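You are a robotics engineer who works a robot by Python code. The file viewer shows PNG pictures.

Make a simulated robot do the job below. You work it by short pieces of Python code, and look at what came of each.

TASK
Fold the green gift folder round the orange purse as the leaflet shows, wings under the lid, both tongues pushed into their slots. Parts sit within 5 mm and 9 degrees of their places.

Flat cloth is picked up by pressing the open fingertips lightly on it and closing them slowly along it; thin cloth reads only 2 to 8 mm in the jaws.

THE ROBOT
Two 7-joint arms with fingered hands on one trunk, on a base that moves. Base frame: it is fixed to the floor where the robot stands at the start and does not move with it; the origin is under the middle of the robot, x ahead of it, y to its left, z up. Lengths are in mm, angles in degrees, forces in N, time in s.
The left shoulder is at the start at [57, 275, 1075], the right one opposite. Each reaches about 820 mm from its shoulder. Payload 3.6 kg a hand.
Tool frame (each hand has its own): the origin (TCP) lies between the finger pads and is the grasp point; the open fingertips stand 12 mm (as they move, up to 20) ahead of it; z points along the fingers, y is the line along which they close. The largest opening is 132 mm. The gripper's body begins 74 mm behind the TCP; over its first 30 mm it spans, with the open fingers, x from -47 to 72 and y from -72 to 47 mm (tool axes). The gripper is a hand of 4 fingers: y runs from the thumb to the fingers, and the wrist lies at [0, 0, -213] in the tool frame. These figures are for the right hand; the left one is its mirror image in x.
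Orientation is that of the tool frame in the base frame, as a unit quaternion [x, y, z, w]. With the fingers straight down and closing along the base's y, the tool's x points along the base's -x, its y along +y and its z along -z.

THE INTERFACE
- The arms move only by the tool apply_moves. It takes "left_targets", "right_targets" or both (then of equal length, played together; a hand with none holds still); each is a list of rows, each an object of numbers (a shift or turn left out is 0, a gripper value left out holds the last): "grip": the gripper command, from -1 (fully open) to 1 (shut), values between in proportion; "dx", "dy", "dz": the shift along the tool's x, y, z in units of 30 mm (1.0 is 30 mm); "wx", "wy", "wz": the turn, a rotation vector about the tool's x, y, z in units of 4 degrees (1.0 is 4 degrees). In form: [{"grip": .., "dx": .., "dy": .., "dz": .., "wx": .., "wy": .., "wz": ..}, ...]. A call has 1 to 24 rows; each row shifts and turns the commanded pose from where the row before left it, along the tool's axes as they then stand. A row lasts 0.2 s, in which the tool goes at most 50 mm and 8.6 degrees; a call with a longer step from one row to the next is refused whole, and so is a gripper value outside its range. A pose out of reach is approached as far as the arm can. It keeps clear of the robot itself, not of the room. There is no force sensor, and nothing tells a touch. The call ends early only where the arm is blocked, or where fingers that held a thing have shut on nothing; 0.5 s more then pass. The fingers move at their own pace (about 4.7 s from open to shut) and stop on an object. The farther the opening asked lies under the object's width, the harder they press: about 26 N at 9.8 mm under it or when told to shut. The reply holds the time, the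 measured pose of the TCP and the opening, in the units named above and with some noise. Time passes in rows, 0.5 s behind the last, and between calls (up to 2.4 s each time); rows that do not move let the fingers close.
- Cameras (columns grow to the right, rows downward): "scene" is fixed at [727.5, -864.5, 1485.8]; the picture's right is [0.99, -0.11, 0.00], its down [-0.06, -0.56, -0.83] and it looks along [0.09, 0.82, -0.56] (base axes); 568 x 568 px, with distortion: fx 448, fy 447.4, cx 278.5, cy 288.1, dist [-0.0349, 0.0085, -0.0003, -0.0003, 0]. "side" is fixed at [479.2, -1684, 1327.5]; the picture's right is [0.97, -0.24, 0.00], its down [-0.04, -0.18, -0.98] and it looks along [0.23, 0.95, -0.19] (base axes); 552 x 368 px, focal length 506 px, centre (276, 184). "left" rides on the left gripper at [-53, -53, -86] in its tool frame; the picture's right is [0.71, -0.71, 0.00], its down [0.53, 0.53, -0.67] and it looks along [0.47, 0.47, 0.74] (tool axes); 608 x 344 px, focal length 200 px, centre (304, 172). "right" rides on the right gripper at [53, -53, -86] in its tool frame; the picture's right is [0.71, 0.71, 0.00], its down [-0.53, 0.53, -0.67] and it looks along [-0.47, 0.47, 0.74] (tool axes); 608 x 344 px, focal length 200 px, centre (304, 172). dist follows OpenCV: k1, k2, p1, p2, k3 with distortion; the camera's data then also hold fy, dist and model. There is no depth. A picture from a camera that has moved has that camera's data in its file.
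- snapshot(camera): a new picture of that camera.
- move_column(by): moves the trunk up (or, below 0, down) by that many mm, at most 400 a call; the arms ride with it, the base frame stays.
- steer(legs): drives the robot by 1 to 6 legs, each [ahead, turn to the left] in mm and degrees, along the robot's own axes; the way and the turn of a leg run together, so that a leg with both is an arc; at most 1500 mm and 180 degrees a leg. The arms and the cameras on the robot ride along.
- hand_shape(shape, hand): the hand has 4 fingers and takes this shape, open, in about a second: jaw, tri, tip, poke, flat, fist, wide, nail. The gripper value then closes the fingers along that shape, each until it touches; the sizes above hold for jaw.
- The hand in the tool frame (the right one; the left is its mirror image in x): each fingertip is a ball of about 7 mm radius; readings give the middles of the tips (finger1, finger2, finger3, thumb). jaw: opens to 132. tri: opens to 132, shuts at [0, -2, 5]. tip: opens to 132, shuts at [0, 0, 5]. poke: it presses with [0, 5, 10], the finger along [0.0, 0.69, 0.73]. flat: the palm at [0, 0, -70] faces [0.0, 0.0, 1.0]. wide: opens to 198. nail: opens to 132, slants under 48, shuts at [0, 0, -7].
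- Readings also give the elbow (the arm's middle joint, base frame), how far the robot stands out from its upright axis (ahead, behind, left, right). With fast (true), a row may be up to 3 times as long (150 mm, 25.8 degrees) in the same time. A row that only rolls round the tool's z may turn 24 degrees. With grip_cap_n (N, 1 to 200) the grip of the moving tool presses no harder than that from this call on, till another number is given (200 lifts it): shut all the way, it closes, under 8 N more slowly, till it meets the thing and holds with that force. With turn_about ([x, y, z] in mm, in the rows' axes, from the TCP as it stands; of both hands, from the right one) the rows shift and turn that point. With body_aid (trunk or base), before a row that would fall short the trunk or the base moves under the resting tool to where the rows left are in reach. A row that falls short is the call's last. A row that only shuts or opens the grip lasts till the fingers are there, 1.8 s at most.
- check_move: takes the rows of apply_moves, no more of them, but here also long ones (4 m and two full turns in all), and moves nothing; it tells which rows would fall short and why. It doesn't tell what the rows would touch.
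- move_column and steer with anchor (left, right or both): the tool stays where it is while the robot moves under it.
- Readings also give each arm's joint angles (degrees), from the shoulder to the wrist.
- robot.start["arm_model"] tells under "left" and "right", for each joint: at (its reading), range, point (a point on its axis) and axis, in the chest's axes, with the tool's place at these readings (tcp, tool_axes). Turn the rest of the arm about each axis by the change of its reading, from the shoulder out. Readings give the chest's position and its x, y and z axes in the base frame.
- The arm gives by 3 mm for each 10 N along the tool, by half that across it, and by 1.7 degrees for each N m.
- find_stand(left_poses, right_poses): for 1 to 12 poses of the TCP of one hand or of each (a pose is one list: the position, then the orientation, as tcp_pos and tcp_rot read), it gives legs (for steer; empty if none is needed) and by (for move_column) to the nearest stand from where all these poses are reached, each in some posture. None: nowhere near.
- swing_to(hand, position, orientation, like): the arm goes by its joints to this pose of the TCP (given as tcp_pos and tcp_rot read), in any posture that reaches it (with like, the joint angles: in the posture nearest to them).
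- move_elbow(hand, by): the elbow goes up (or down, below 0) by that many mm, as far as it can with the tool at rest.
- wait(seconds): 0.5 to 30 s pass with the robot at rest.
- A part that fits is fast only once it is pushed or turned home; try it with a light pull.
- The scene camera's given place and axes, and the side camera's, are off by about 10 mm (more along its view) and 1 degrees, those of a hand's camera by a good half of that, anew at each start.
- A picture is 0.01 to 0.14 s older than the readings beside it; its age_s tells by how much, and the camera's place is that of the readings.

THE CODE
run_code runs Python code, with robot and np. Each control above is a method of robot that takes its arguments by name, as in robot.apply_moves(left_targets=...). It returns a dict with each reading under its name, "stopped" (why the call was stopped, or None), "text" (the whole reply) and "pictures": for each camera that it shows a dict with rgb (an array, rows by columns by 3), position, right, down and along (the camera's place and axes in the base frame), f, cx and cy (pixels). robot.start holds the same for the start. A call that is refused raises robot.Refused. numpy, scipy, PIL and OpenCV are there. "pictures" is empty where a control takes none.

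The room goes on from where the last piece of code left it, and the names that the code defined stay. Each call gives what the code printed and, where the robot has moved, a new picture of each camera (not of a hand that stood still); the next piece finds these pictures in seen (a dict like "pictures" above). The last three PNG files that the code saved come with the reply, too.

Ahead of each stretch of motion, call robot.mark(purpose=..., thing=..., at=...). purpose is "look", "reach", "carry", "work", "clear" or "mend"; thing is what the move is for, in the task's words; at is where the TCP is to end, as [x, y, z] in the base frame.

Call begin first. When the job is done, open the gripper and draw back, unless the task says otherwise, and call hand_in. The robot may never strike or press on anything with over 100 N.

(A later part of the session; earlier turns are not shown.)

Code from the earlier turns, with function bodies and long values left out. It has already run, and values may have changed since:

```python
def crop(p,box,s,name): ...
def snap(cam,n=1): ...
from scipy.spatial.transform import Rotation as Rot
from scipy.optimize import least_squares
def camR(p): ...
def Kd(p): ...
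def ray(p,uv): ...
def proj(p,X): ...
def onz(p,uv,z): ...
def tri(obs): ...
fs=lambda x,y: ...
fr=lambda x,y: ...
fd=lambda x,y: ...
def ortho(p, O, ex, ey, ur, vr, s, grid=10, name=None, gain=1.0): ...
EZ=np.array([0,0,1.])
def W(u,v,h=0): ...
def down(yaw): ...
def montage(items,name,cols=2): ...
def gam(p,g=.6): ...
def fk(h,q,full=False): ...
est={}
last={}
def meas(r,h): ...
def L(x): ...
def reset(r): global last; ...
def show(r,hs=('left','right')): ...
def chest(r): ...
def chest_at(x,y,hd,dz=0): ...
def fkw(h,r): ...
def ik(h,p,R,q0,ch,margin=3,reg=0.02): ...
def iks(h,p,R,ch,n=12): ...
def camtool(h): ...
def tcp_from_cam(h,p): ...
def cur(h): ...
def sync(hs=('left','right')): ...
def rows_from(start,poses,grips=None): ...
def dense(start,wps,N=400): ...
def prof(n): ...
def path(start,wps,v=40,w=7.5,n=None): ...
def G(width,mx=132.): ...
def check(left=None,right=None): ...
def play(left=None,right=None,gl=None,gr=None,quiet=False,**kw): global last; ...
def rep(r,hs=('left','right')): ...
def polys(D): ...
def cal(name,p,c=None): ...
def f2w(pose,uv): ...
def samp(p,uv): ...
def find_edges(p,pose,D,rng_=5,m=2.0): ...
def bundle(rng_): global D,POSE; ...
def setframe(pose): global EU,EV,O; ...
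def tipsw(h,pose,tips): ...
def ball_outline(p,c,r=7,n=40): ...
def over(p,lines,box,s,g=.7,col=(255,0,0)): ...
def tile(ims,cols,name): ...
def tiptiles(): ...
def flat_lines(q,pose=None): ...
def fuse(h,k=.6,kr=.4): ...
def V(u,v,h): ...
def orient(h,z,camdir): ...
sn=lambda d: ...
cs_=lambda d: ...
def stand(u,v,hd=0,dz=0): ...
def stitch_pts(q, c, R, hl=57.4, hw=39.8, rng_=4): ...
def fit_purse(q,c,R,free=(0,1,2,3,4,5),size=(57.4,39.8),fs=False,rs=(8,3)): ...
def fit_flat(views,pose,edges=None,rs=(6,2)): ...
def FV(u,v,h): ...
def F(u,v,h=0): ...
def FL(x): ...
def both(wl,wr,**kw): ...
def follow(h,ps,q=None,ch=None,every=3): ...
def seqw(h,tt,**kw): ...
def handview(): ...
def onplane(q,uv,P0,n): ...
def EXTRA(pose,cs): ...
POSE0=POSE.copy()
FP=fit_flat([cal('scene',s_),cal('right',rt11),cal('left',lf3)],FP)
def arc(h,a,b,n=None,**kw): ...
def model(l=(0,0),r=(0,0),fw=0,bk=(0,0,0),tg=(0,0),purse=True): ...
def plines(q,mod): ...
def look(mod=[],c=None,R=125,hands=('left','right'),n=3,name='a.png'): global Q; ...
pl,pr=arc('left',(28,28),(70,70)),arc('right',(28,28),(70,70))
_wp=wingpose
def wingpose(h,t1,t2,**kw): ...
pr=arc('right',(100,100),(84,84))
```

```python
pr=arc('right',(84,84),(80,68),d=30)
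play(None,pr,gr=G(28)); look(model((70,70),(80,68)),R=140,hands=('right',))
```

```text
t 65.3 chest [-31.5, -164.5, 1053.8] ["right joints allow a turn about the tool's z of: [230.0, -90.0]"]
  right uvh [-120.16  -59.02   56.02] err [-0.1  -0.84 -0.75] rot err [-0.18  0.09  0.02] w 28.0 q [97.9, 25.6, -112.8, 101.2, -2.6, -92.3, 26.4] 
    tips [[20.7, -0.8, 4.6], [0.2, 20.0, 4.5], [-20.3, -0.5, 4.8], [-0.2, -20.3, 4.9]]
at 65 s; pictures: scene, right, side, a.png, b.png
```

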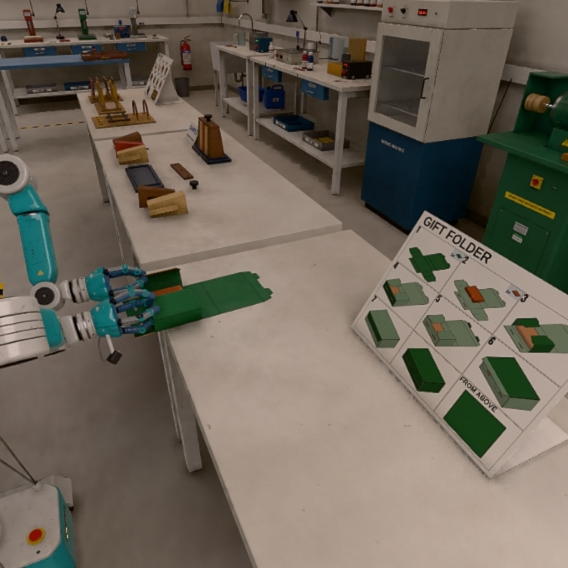

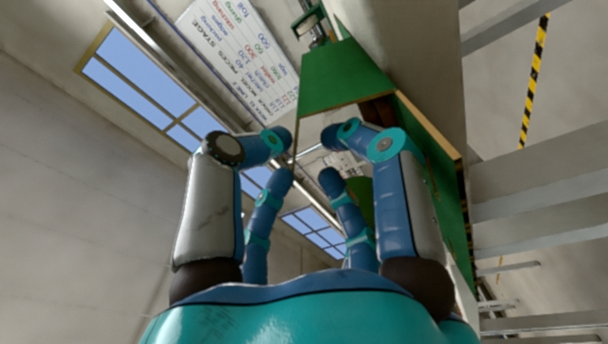

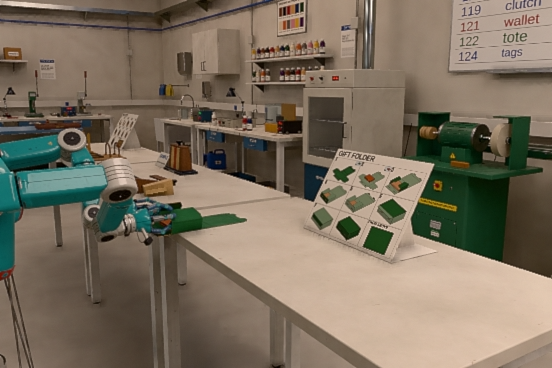

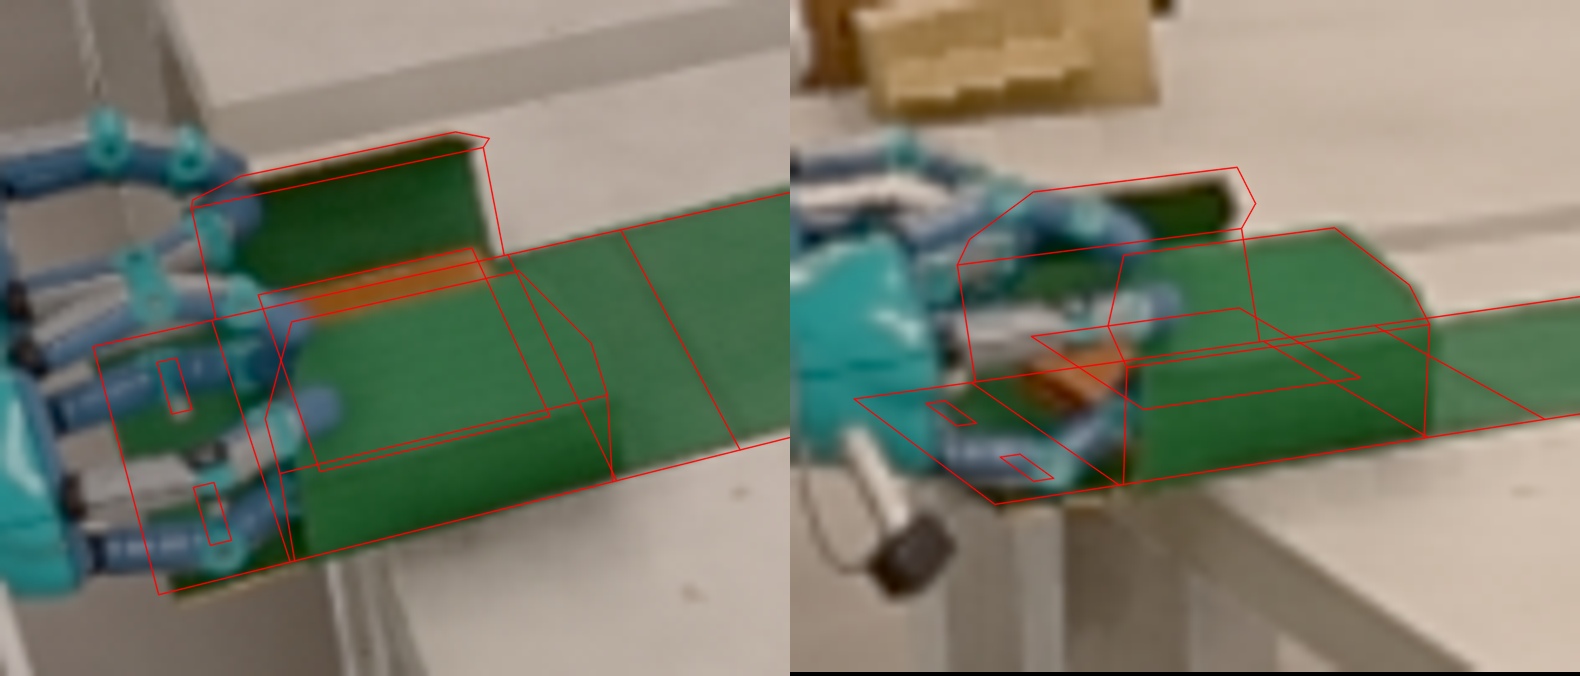

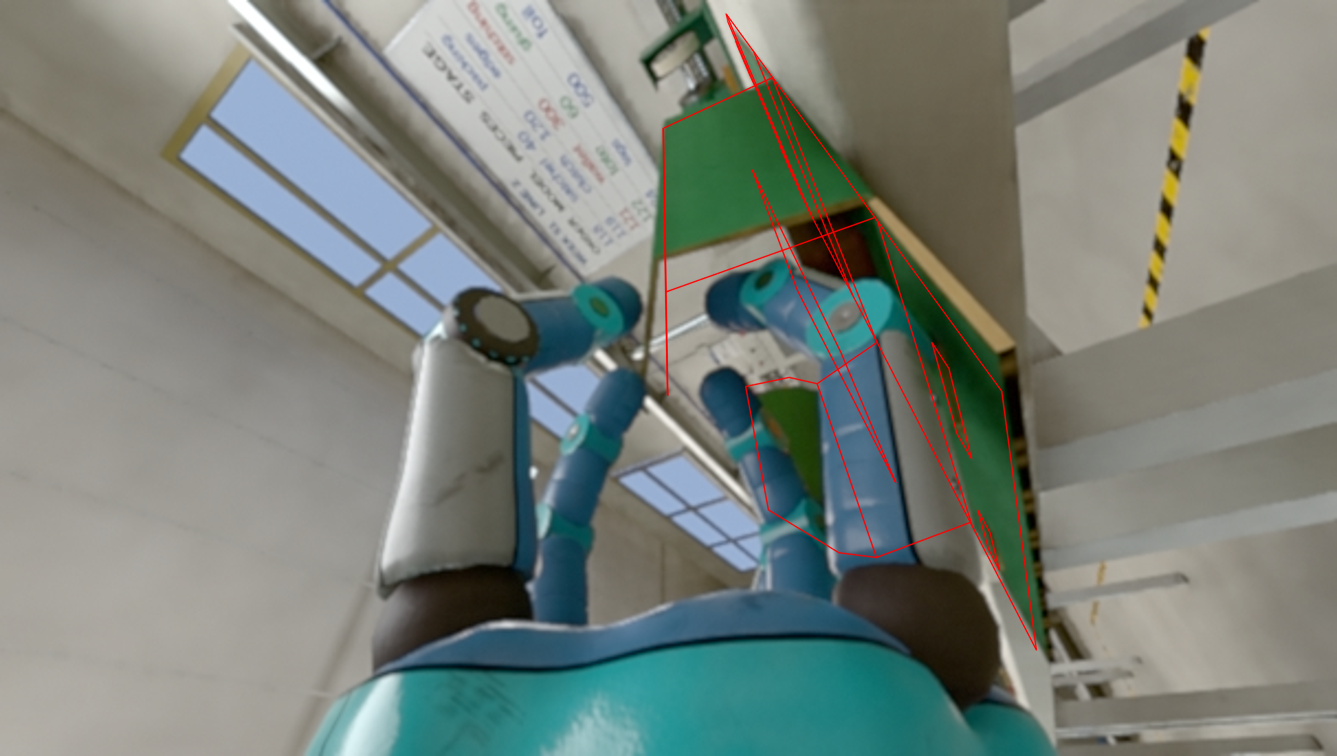

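```python
def side_angles(q,s,pb,pc_,pt,sc=2.2):
    def f(x):
        du,dv,dh,t1,t2=x
        P=lambda u,d:F(u+du,dv+s*(76+43*cs_(t1)+d*cs_(t1+t2)),dh+43*sn(t1)+d*sn(t1+t2))
        return np.r_[(proj(q,[F(-54.5+du,dv+s*76,dh),P(-54.5,0),P(-38.4,51.5)])-np.array([pb,pc_,pt])/sc).ravel(),du/5,dv/3,dh/1]
    r=least_squares(f,[0,0,0,80,70]); print(r.x.round(1),r.fun.round(1)); return r.x
side_angles(Q['right'],-1,(868,202),(655,257),(644,374))
fit_flat([Q['scene']],FP,edges=range(6,19));
```

```text
[ 3.6 -1.4 -0.3 73.  69.1] [ 0.   0.1 -0.1  0.1  0.  -0.1  0.7 -0.5 -0.3]
folder at [-73.51  -3.4    0.  ] yaw 2.15 [36] 0.08
at 65 s; pictures: none, as the robot has not moved
```

```python
FP=np.r_[W(-73.3,-3,0),POSE0[3]+2.1]
def carry(T0,A0,As):
    rel=(A0[1].inv().apply(T0[0]-A0[0]),A0[1].inv()*T0[1]); return [(p+R.apply(rel[0]),R*rel[1]) for p,R in As]
print(FL(est['left'][0]),FL(wingpose('left',70,70,ins=8)[0]))
p,R=est['right']
robot.mark(purpose='clear',thing='wings',at=(p+FV(-75,-30,0)).tolist())
play(None,path(est['right'],[(p+FV(-30,0,2),R),(p+FV(-75,-30,0),R)],v=25))
qa=cal('right',snap('right',3))
robot.mark(purpose='work',thing='wings',at=wingpose('left',100,91)[0].tolist())
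pl=carry(est['left'],wingpose('left',70,70,ins=8),arc('left',(70,70),(100,91)))
pl+=[pl[-1]]*12
if check(pl): play(pl); look(model((100,88),(73,69)),R=140)
```

```text
[-42.72  73.28  58.4 ] [-46.5   68.74  56.99]
t 66.8 chest [-32.0, -164.4, 1052.8] ["right joints allow a turn about the tool's z of: [240.0, -90.0]"]
  right uvh [-194.04  -89.49   56.73] err [-0.12  1.42 -0.03] rot err [ 0.09 -0.05  0.09] w 28.1 q [98.1, 29.6, -115.6, 119.3, -5.0, -106.8, 27.8] 
    tips [[20.7, -0.8, 4.6], [0.2, 20.0, 4.5], [-20.3, -0.5, 4.8], [0.4, -21.1, 5.3]]
every row is in reach
left fingertips at the last pose, as now bent (base frame): [[511.0, 66.0, 886.0], [514.0, 56.0, 884.0], [514.0, 54.0, 895.0], [512.0, 64.0, 897.0]]
t 71.7 chest [-31.6, -163.9, 1053.6] ["left joints allow a turn about the tool's z of: [30.0, -270.0]"]
  left uvh [-118.9    39.36   39.68] err [-1.34  1.   -0.16] rot err [-0.04  0.13 -0.18] w 3.3 q [111.4, 16.8, -128.4, 100.2, 13.3, -86.1, 1.0] 
    tips [[-8.4, 0.7, 5.1], [0.4, 8.5, 4.2], [6.8, 0.2, 4.5], [0.0, -6.3, 5.2]]
at 72 s; pictures: scene, right, left, side, a.png, b.png
```

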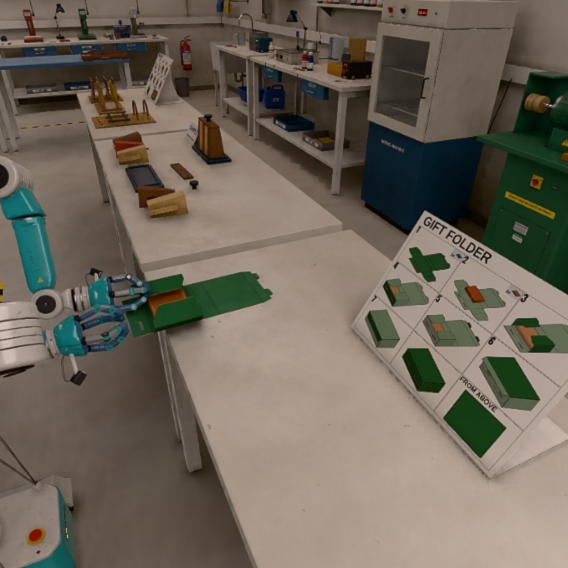

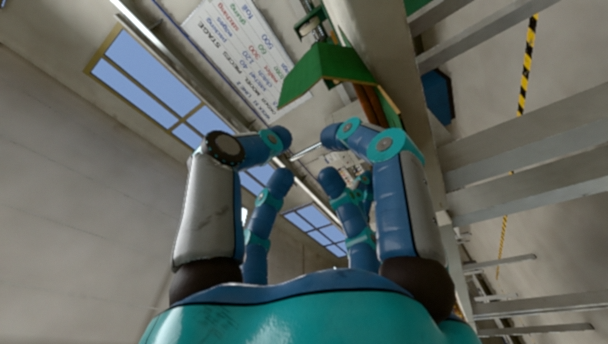

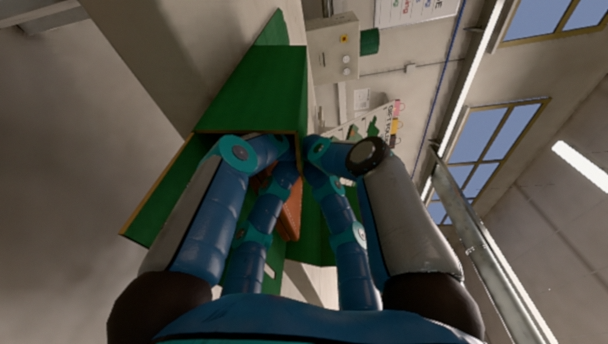

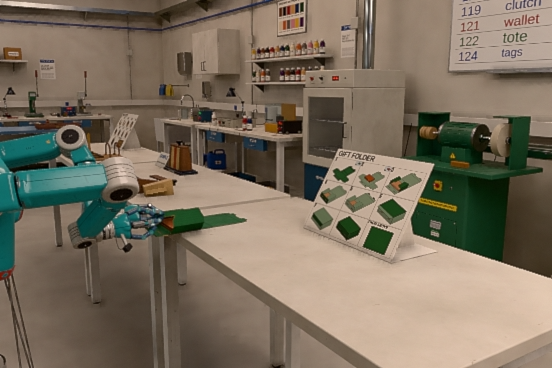

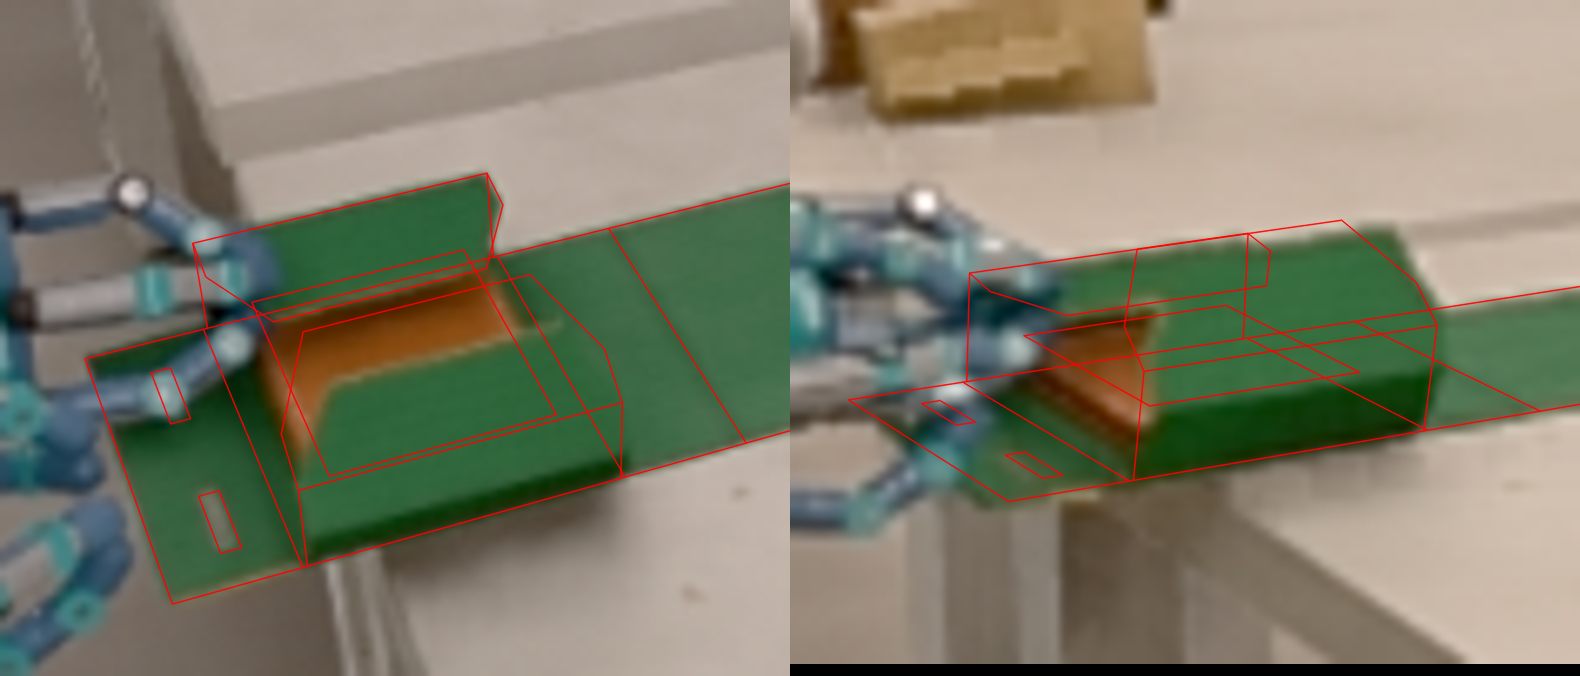

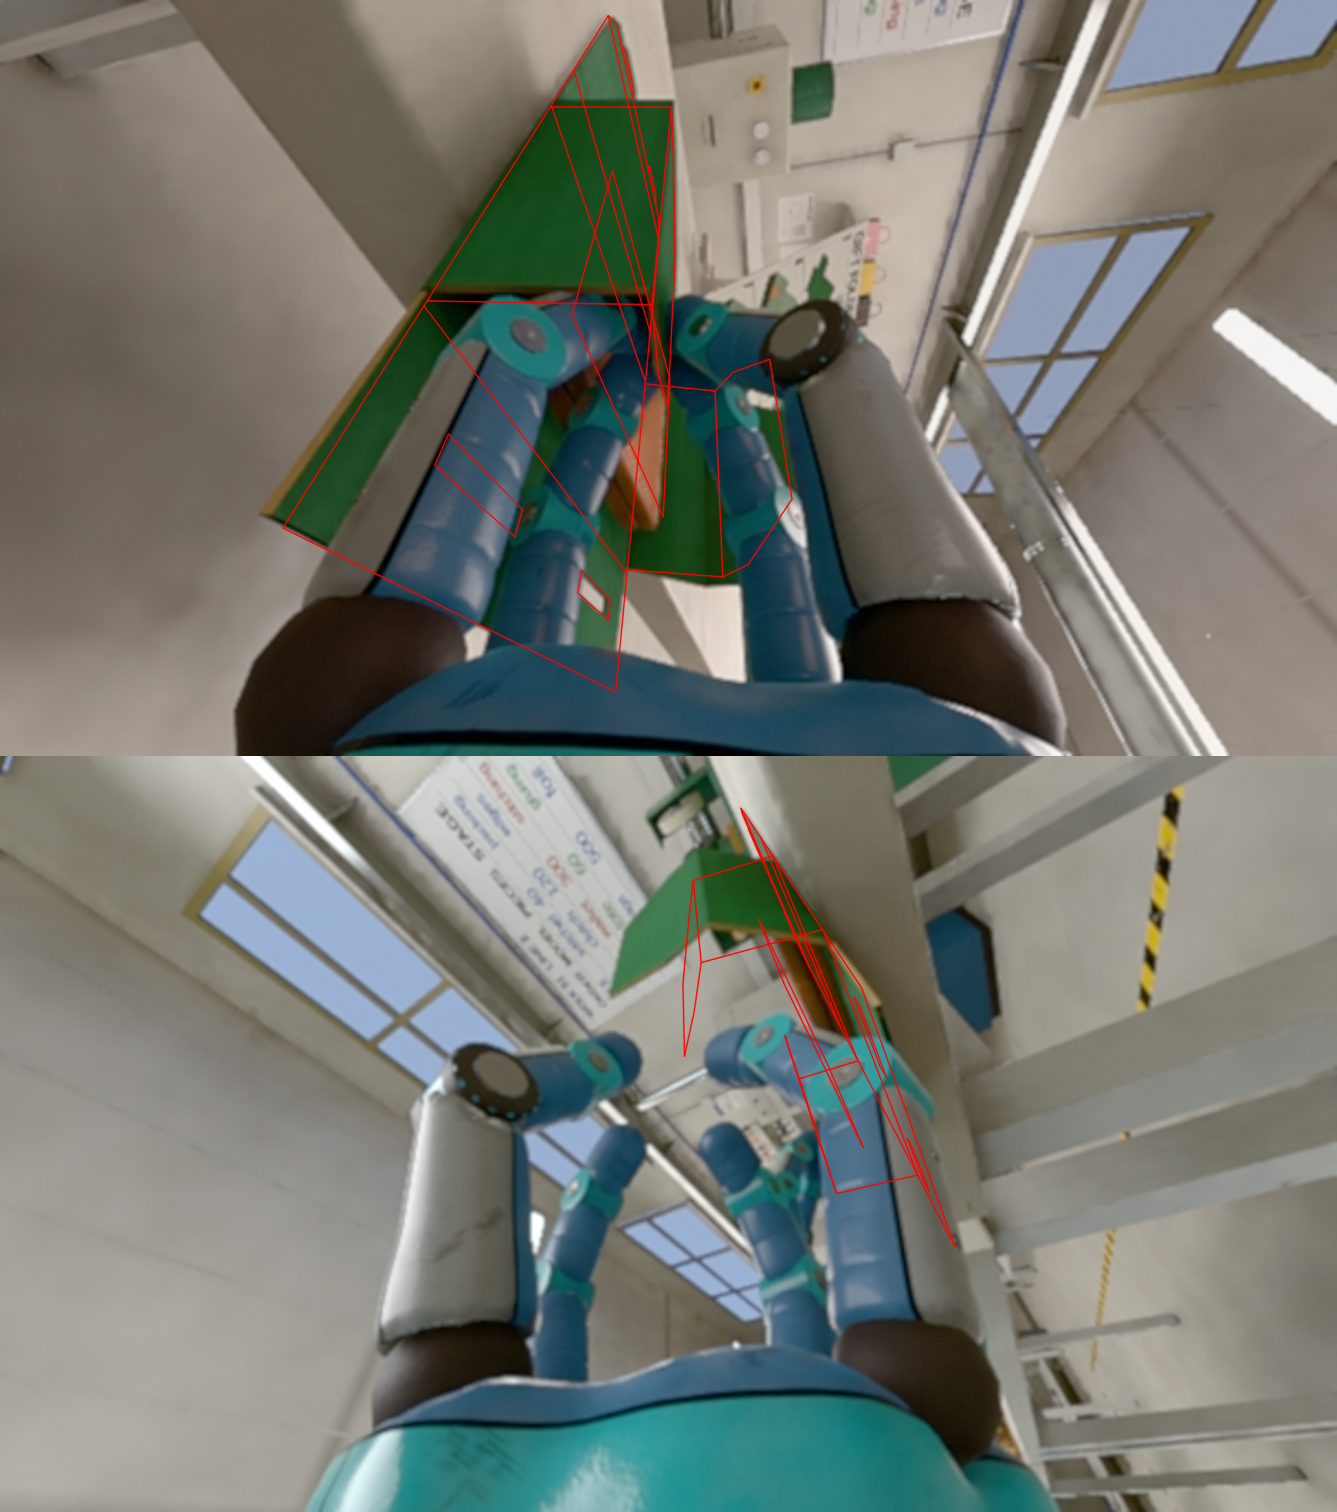

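```python
side_angles(Q['right'],-1,(832,941-757),(709,925-757),(613,992-757))
side_angles(Q['left'],1,(428,291),(649,291),(664,388))
fit_flat([Q['scene']],FP,edges=range(6,19))
tile([over(qa,[],(260,20,420,130),4.5),over(Q['right'],[],(260,20,420,130),4.5)],2,'a.png')
```

```text
[ 0.5  5.  -1.1 49.8 48.2] [-0.8 -0.1  0.5 -0.6 -0.9  0.9  0.1  1.7 -1.1]
[ 3.3  0.2 -0.8 98.2 90.2] [ 0.7 -0.4 -0.3 -1.4 -0.   2.9  0.7  0.1 -0.8]
folder at [-74.73  -2.27   0.  ] yaw 1.53 [36] 0.17
at 72 s; pictures: a.png
```

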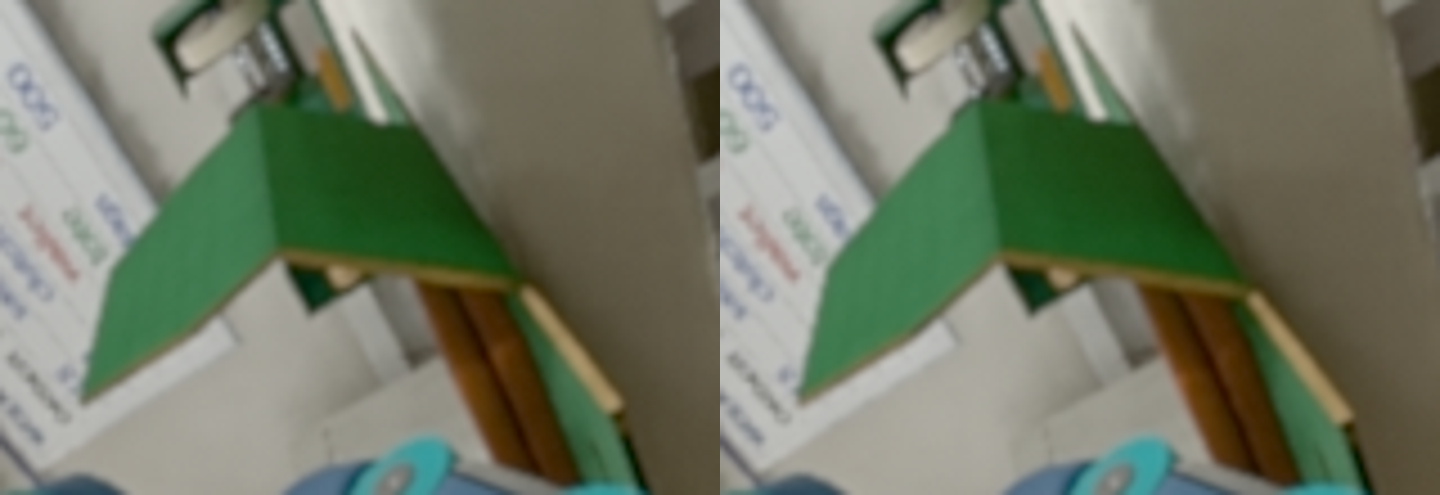

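```python
pl=carry(est['left'],wingpose('left',100,91,ins=8),arc('left',(100,91),(66,62)))
g=[None]*4+[G(28)]*(len(pl)-4)
p,R=pl[-1]; pl2=path(pl[-1],[(p+FV(-55,5,5),R)],v=22)
robot.mark(purpose='clear',thing='wings',at=pl2[-1][0].tolist())
play(pl+pl2,gl=g+[None]*len(pl2)); look(model((50,48),(51,48)),R=150)
```

```text
t 75.1 chest [-31.7, -163.9, 1053.2] ["left joints allow a turn about the tool's z of: [100.0, -220.0]"]
  left uvh [-174.47   78.89   65.97] err [-0.39  0.17  0.48] rot err [-0.12  0.01 -0.18] w 28.2 q [96.9, 31.1, -113.6, 116.2, -7.4, -103.5, 45.5] 
    tips [[-21.6, -0.2, 4.7], [0.2, 20.6, 5.0], [20.7, -0.4, 4.9], [-0.3, -20.6, 5.0]]
at 75 s; pictures: scene, left, side, a.png, b.png
```

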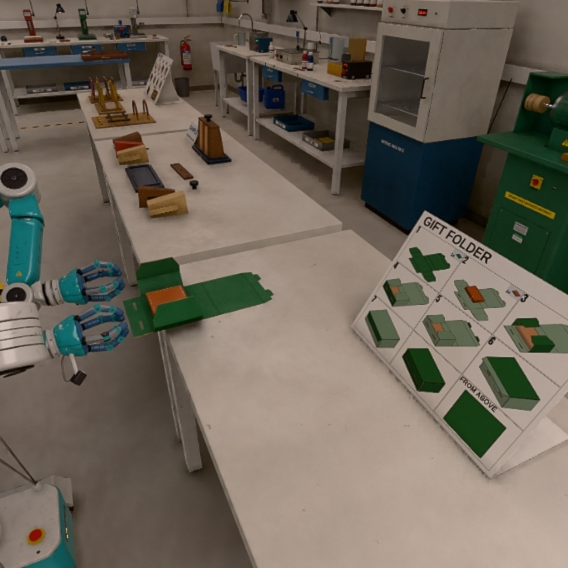

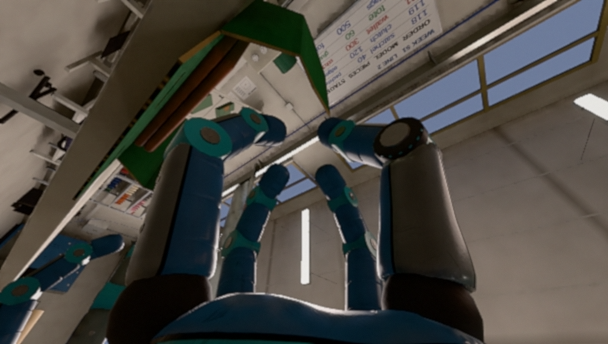

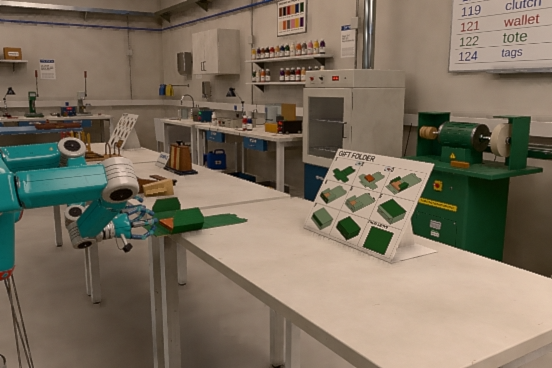

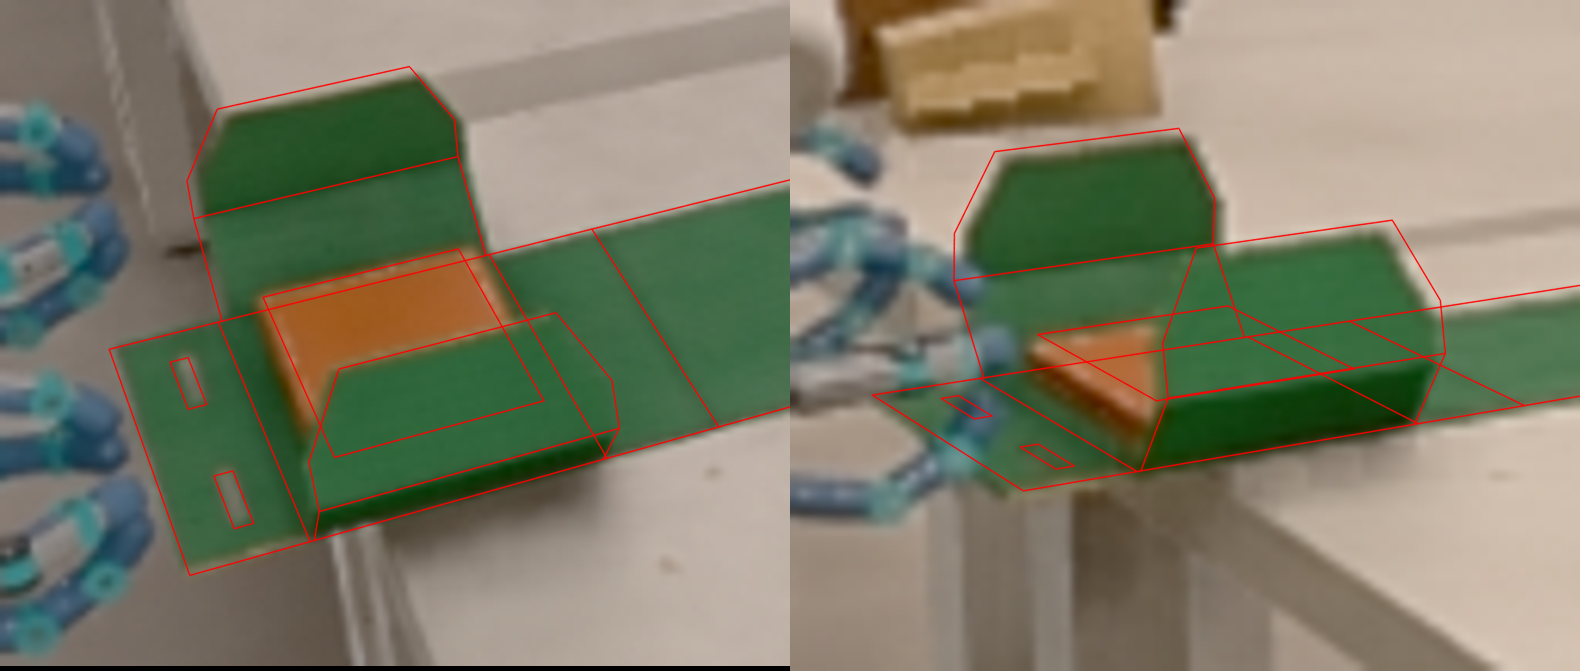

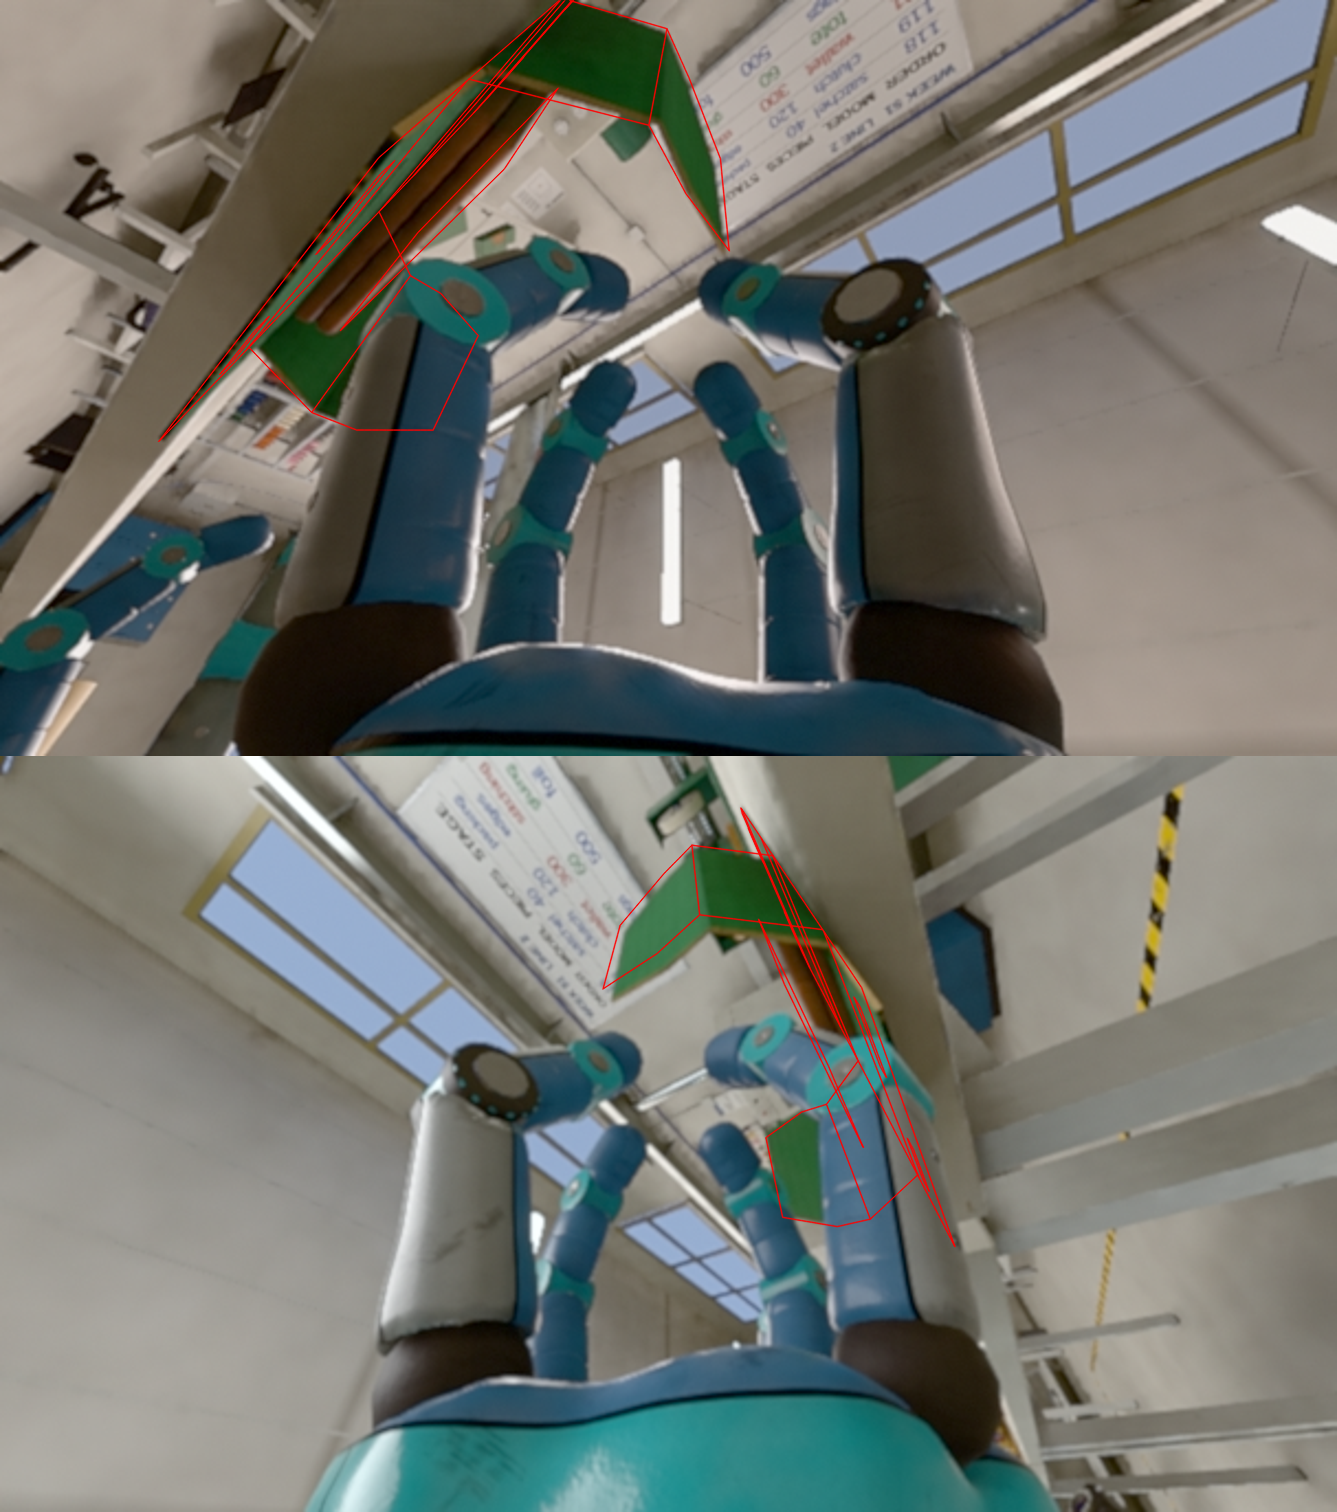

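```python
KEYS=['u','v','yaw','l1','l2','r1','r2','fw','bk','lid','lip','tl','tr','pitch','z','roll']
ST=dict(u=-74,v=-2,yaw=1.6,l1=49,l2=48,r1=51,r2=49,fw=-1,bk=0,lid=0,lip=0,tl=0,tr=0,pitch=0,z=0,roll=0)
GEO=dict(hw=76,wall=43,wing=51.5,hb=56,fwh=43,back=44.5,lidl=114,lipl=24.5,tg=12,ho=0.)
def fframe(s):
    R=Rot.from_euler('ZYX',[POSE0[3]+s['yaw'],-s['pitch'],s['roll']],degrees=True).as_matrix(); return W(s['u'],s['v'],s['z']),R
def panels(s):
    g={**GEO,**s}; c,R=fframe(s); out={}; ho=g['ho']
    def chain(x,d0,e,items):
        n=np.array([0,0,1.]); a=0; x=np.array(x,float); d0=np.array(d0,float); e=np.array(e,float); res=[]
        for nm,ang,ln,poly in items:
            a2=a+ang; d=d0*cs_(a2)+EZ*sn(a2); n2=-d0*sn(a2)+EZ*cs_(a2); x2=x+ho*(n-n2)
            out[nm]=(c+np.array([x2+d*p+e*w for p,w in poly])@R.T,R@n2,c+R@x2,R@d,R@e)
            if ln: x=x2+d*ln; a=a2; n=n2
    rect=lambda l,w:[(0,-w),(l,-w),(l,w),(0,w)]
    chain([-g['hb'],0,0],[1,0,0],[0,1,0],[('base',0,0,rect(2*g['hb'],g['hw']))])
    wing=[(0,-54.5),(g['wing']-31.9,-54.5),(g['wing'],-38.4),(g['wing'],38.4),(g['wing']-31.9,54.5),(0,54.5)]
    for k,sg in(('l',1),('r',-1)): chain([0,sg*g['hw'],0],[0,sg,0],[1,0,0],[(k+'1',s[k+'1'],g['wall'],rect(g['wall'],54.5)),(k+'2',s[k+'2'],0,wing)])
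    chain([-g['hb'],0,0],[-1,0,0],[0,1,0],[('fw',s['fw'],0,rect(g['fwh'],76))])
    tgp=lambda c_:[(0,c_-15),(5,c_-15),(g['tg'],c_-11),(g['tg'],c_+11),(5,c_+15),(0,c_+15)]
    chain([g['hb'],0,0],[1,0,0],[0,1,0],[('bk',s['bk'],g['back'],rect(g['back'],76)),('lid',s['lid'],g['lidl'],rect(g['lidl'],76)),('lip',s['lip'],g['lipl'],[(0,-76),(g['lipl'],-68),(g['lipl'],68),(0,76)]),('tl',s['tl'],0,tgp(39.8)),('tr',s['tr'],0,tgp(-39.8))])
    return out
def wire(s,purse=True):
    P_=panels(s); out=[list(p[0])+[p[0][0]] for p in P_.values()]; _,n,x,d,e=P_['fw']
    out+=[[x+d*a+e*(c+b) for a,b in((16,-17),(22.8,-17),(22.8,17),(16,17),(16,-17))] for c in(-39.8,39.8)]
    c,R=fframe(s)
    if purse: out.append([c+R@[u*39.5,v*56.7,19.3] for u,v in((-1,-1),(1,-1),(1,1),(-1,1),(-1,-1))])
    return out
def hits(P_,C,X,skip):
    d=X-C; T=np.full(len(X),np.inf)
    for k,(V_,n,*_) in P_.items():
        if k==skip: continue
        t=((V_[0]-C)@n)/(d@n+1e-12); Y=C+d*t[:,None]; sg=np.array([np.cross(V_[(i+1)%len(V_)]-V_[i],Y-V_[i])@n for i in range(len(V_))])
        ins=((sg>0).all(0)|(sg<0).all(0))&(t>0); T=np.where(ins,np.minimum(T,t),T)
    return T
def isgreen(c): return (c[...,1]>1.3*c[...,0]+1)&(c[...,1]>1.3*c[...,2]+1)&(c[...,1]>9)
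def isrobot(c): return (c[...,2]>1.25*c[...,0]+3)&(c[...,2]>.75*c[...,1])
def edge_obs(q,s,rg,use=None,m=1.8):
    P_=panels(s); C=q['position']; H_,W_=q['rgb'].shape[:2]; res=[]
    for k,(V_,n,*_) in P_.items():
        if use and k not in use: continue
        sd=np.sign((C-V_[0])@n); U=V_+sd*n; cen=U.mean(0)
        if abs((C-cen)@n)/np.linalg.norm(C-cen)<.1: continue
        for i in range(len(U)):
            A,B=U[i],U[(i+1)%len(U)]; dep=max(((A+B)/2-C)@q['along'],20); N=int(np.clip(np.linalg.norm(B-A)*q['f']/dep/3,1,12))
            ts=(np.arange(N)+1)/(N+1); X=A+ts[:,None]*(B-A); o=np.cross(B-A,n); o/=np.linalg.norm(o); o*=np.sign(o@(A-cen))
            ok=((X-C)@q['along']>12)&np.isinf(hits(P_,C,X+o*1.5,k))
            for t,x in zip(ts[ok],X[ok]):
                c,c2,c3=proj(q,[x,x+(B-A)*.01,x+o*.5]); 
                if not(3<c[0]<W_-3 and 3<c[1]<H_-3): continue
                tg=(c2-c)/np.linalg.norm(c2-c); nr=np.array([-tg[1],tg[0]]); nr*=np.sign(nr@(c3-c))
                ss=np.arange(-rg-m,rg+m+.01,.2); col=samp(q,c+ss[:,None]*nr); kk=int(round(m*5)); gi,go=col[:-2*kk],col[2*kk:]
                good=isgreen(gi)&(go[:,1]<1.15*go[:,0])&~isrobot(go)&(go.max(1)>25)
                if not good.any(): continue
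                gr=np.convolve(np.gradient(col[:,0]),np.ones(5),'same')[kk:-kk]; j=np.argmax(np.where(good,gr/(1+(ss[kk:-kk]/rg)**2),-1e9))
                seg=col[j:j+2*kk+1,0]; mid=(seg[0]+seg[-1])/2; jj=np.nonzero((seg[:-1]<=mid)&(seg[1:]>mid))[0]
                if len(jj)!=1: continue
                s_=ss[j+jj[0]]+.2*(mid-seg[jj[0]])/(seg[jj[0]+1]-seg[jj[0]]); res.append((k,i,t,sd,c+s_*nr,nr))
    return res
def fit(views,s,free,rs=(6,3,1.5),use=None,pri=20,quiet=False):
    s=dict(s); s0={**GEO,**s}
    for rg in rs:
        ob=[edge_obs(q,s,rg*(1 if q['f']<300 else .7),use) for q in views]
        def f(x):
            s2={**s,**dict(zip(free,x))}; P_=panels(s2); R_=[(x[:len(free)]-[s0[k] for k in free])/pri*.4]; dv=x[len(free):].reshape(-1,3)
            for q,o,dq in zip(views,ob,dv):
                R_.append(dq*.4/(.4 if q['f']<300 else 1.0)*2)
                if not o: continue
                X=np.array([P_[k][0][i]*(1-t)+t*P_[k][0][(i+1)%len(P_[k][0])]+sd*P_[k][1] for k,i,t,sd,_,_ in o])
                R_.append(((proj(q,X+dq)-np.array([a[4] for a in o]))*np.array([a[5] for a in o])).sum(1))
            return np.concatenate(R_)
        r=least_squares(f,np.r_[[{**GEO,**s}[k] for k in free],np.zeros(3*len(views))],loss='cauchy',f_scale=.7); s.update(zip(free,r.x[:len(free)].tolist()))
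    sd=np.sqrt(np.diag(np.linalg.pinv(r.jac.T@r.jac)))*.5
    if not quiet: print(' '.join(f'{k}={s[k]:.1f}({e:.1f})' for k,e in zip(free,sd)),[len(o) for o in ob],'mad',np.median(abs(r.fun)).round(2))
    return s
def shots(cams=('scene','side','left','right'),n=3):
    global Q
    Q={c:cal(c,snap(c,n)) for c in cams}; HIST.append((last.get('t'),Q)); return list(Q.values())
HIST=[]
def draw(s=None,c=None,R=125,hands=('left','right')):
    mod=wire(s) if s else []; c=fframe(s or ST)[0]+25*EZ if c is None else c; ims=[]
    for cam in('scene','side'):
        q=Q[cam]; x,y=proj(q,c)[0]; r_=R*q['f']/((c-q['position'])@q['along']); box=(int(x-r_),int(y-r_*.8),int(x+r_),int(y+r_*.8))
        ims.append(over(q,plines(q,mod),box,760/(box[2]-box[0])))
    tile(ims,2,'a.png')
    if hands: tile([over(Q[h],plines(Q[h],mod),(0,0,608,344),2) for h in hands],1,'b.png')
vs=shots(); ST=fit(vs,ST,['u','v','yaw','l1','l2','r1','r2','fw','bk']); s2_=fit(vs,ST,['u','v','yaw','l1','l2','r1','r2','fw','bk','ho']); draw(s2_,R=150)
```

```text
u=-73.4(0.6) v=-0.7(0.4) yaw=0.5(0.1) l1=52.8(0.4) l2=49.7(0.8) r1=50.7(0.5) r2=51.2(0.6) fw=-0.9(1.5) bk=-0.1(0.1) [135, 85, 27, 88] mad 0.21
u=-74.5(0.5) v=-0.1(0.3) yaw=0.5(0.1) l1=52.7(0.4) l2=49.1(0.4) r1=49.5(0.5) r2=51.1(0.5) fw=-1.3(1.3) bk=-0.3(0.1) ho=-0.6(0.2) [136, 86, 91, 91] mad 0.2
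at 75 s; pictures: a.png, b.png
```

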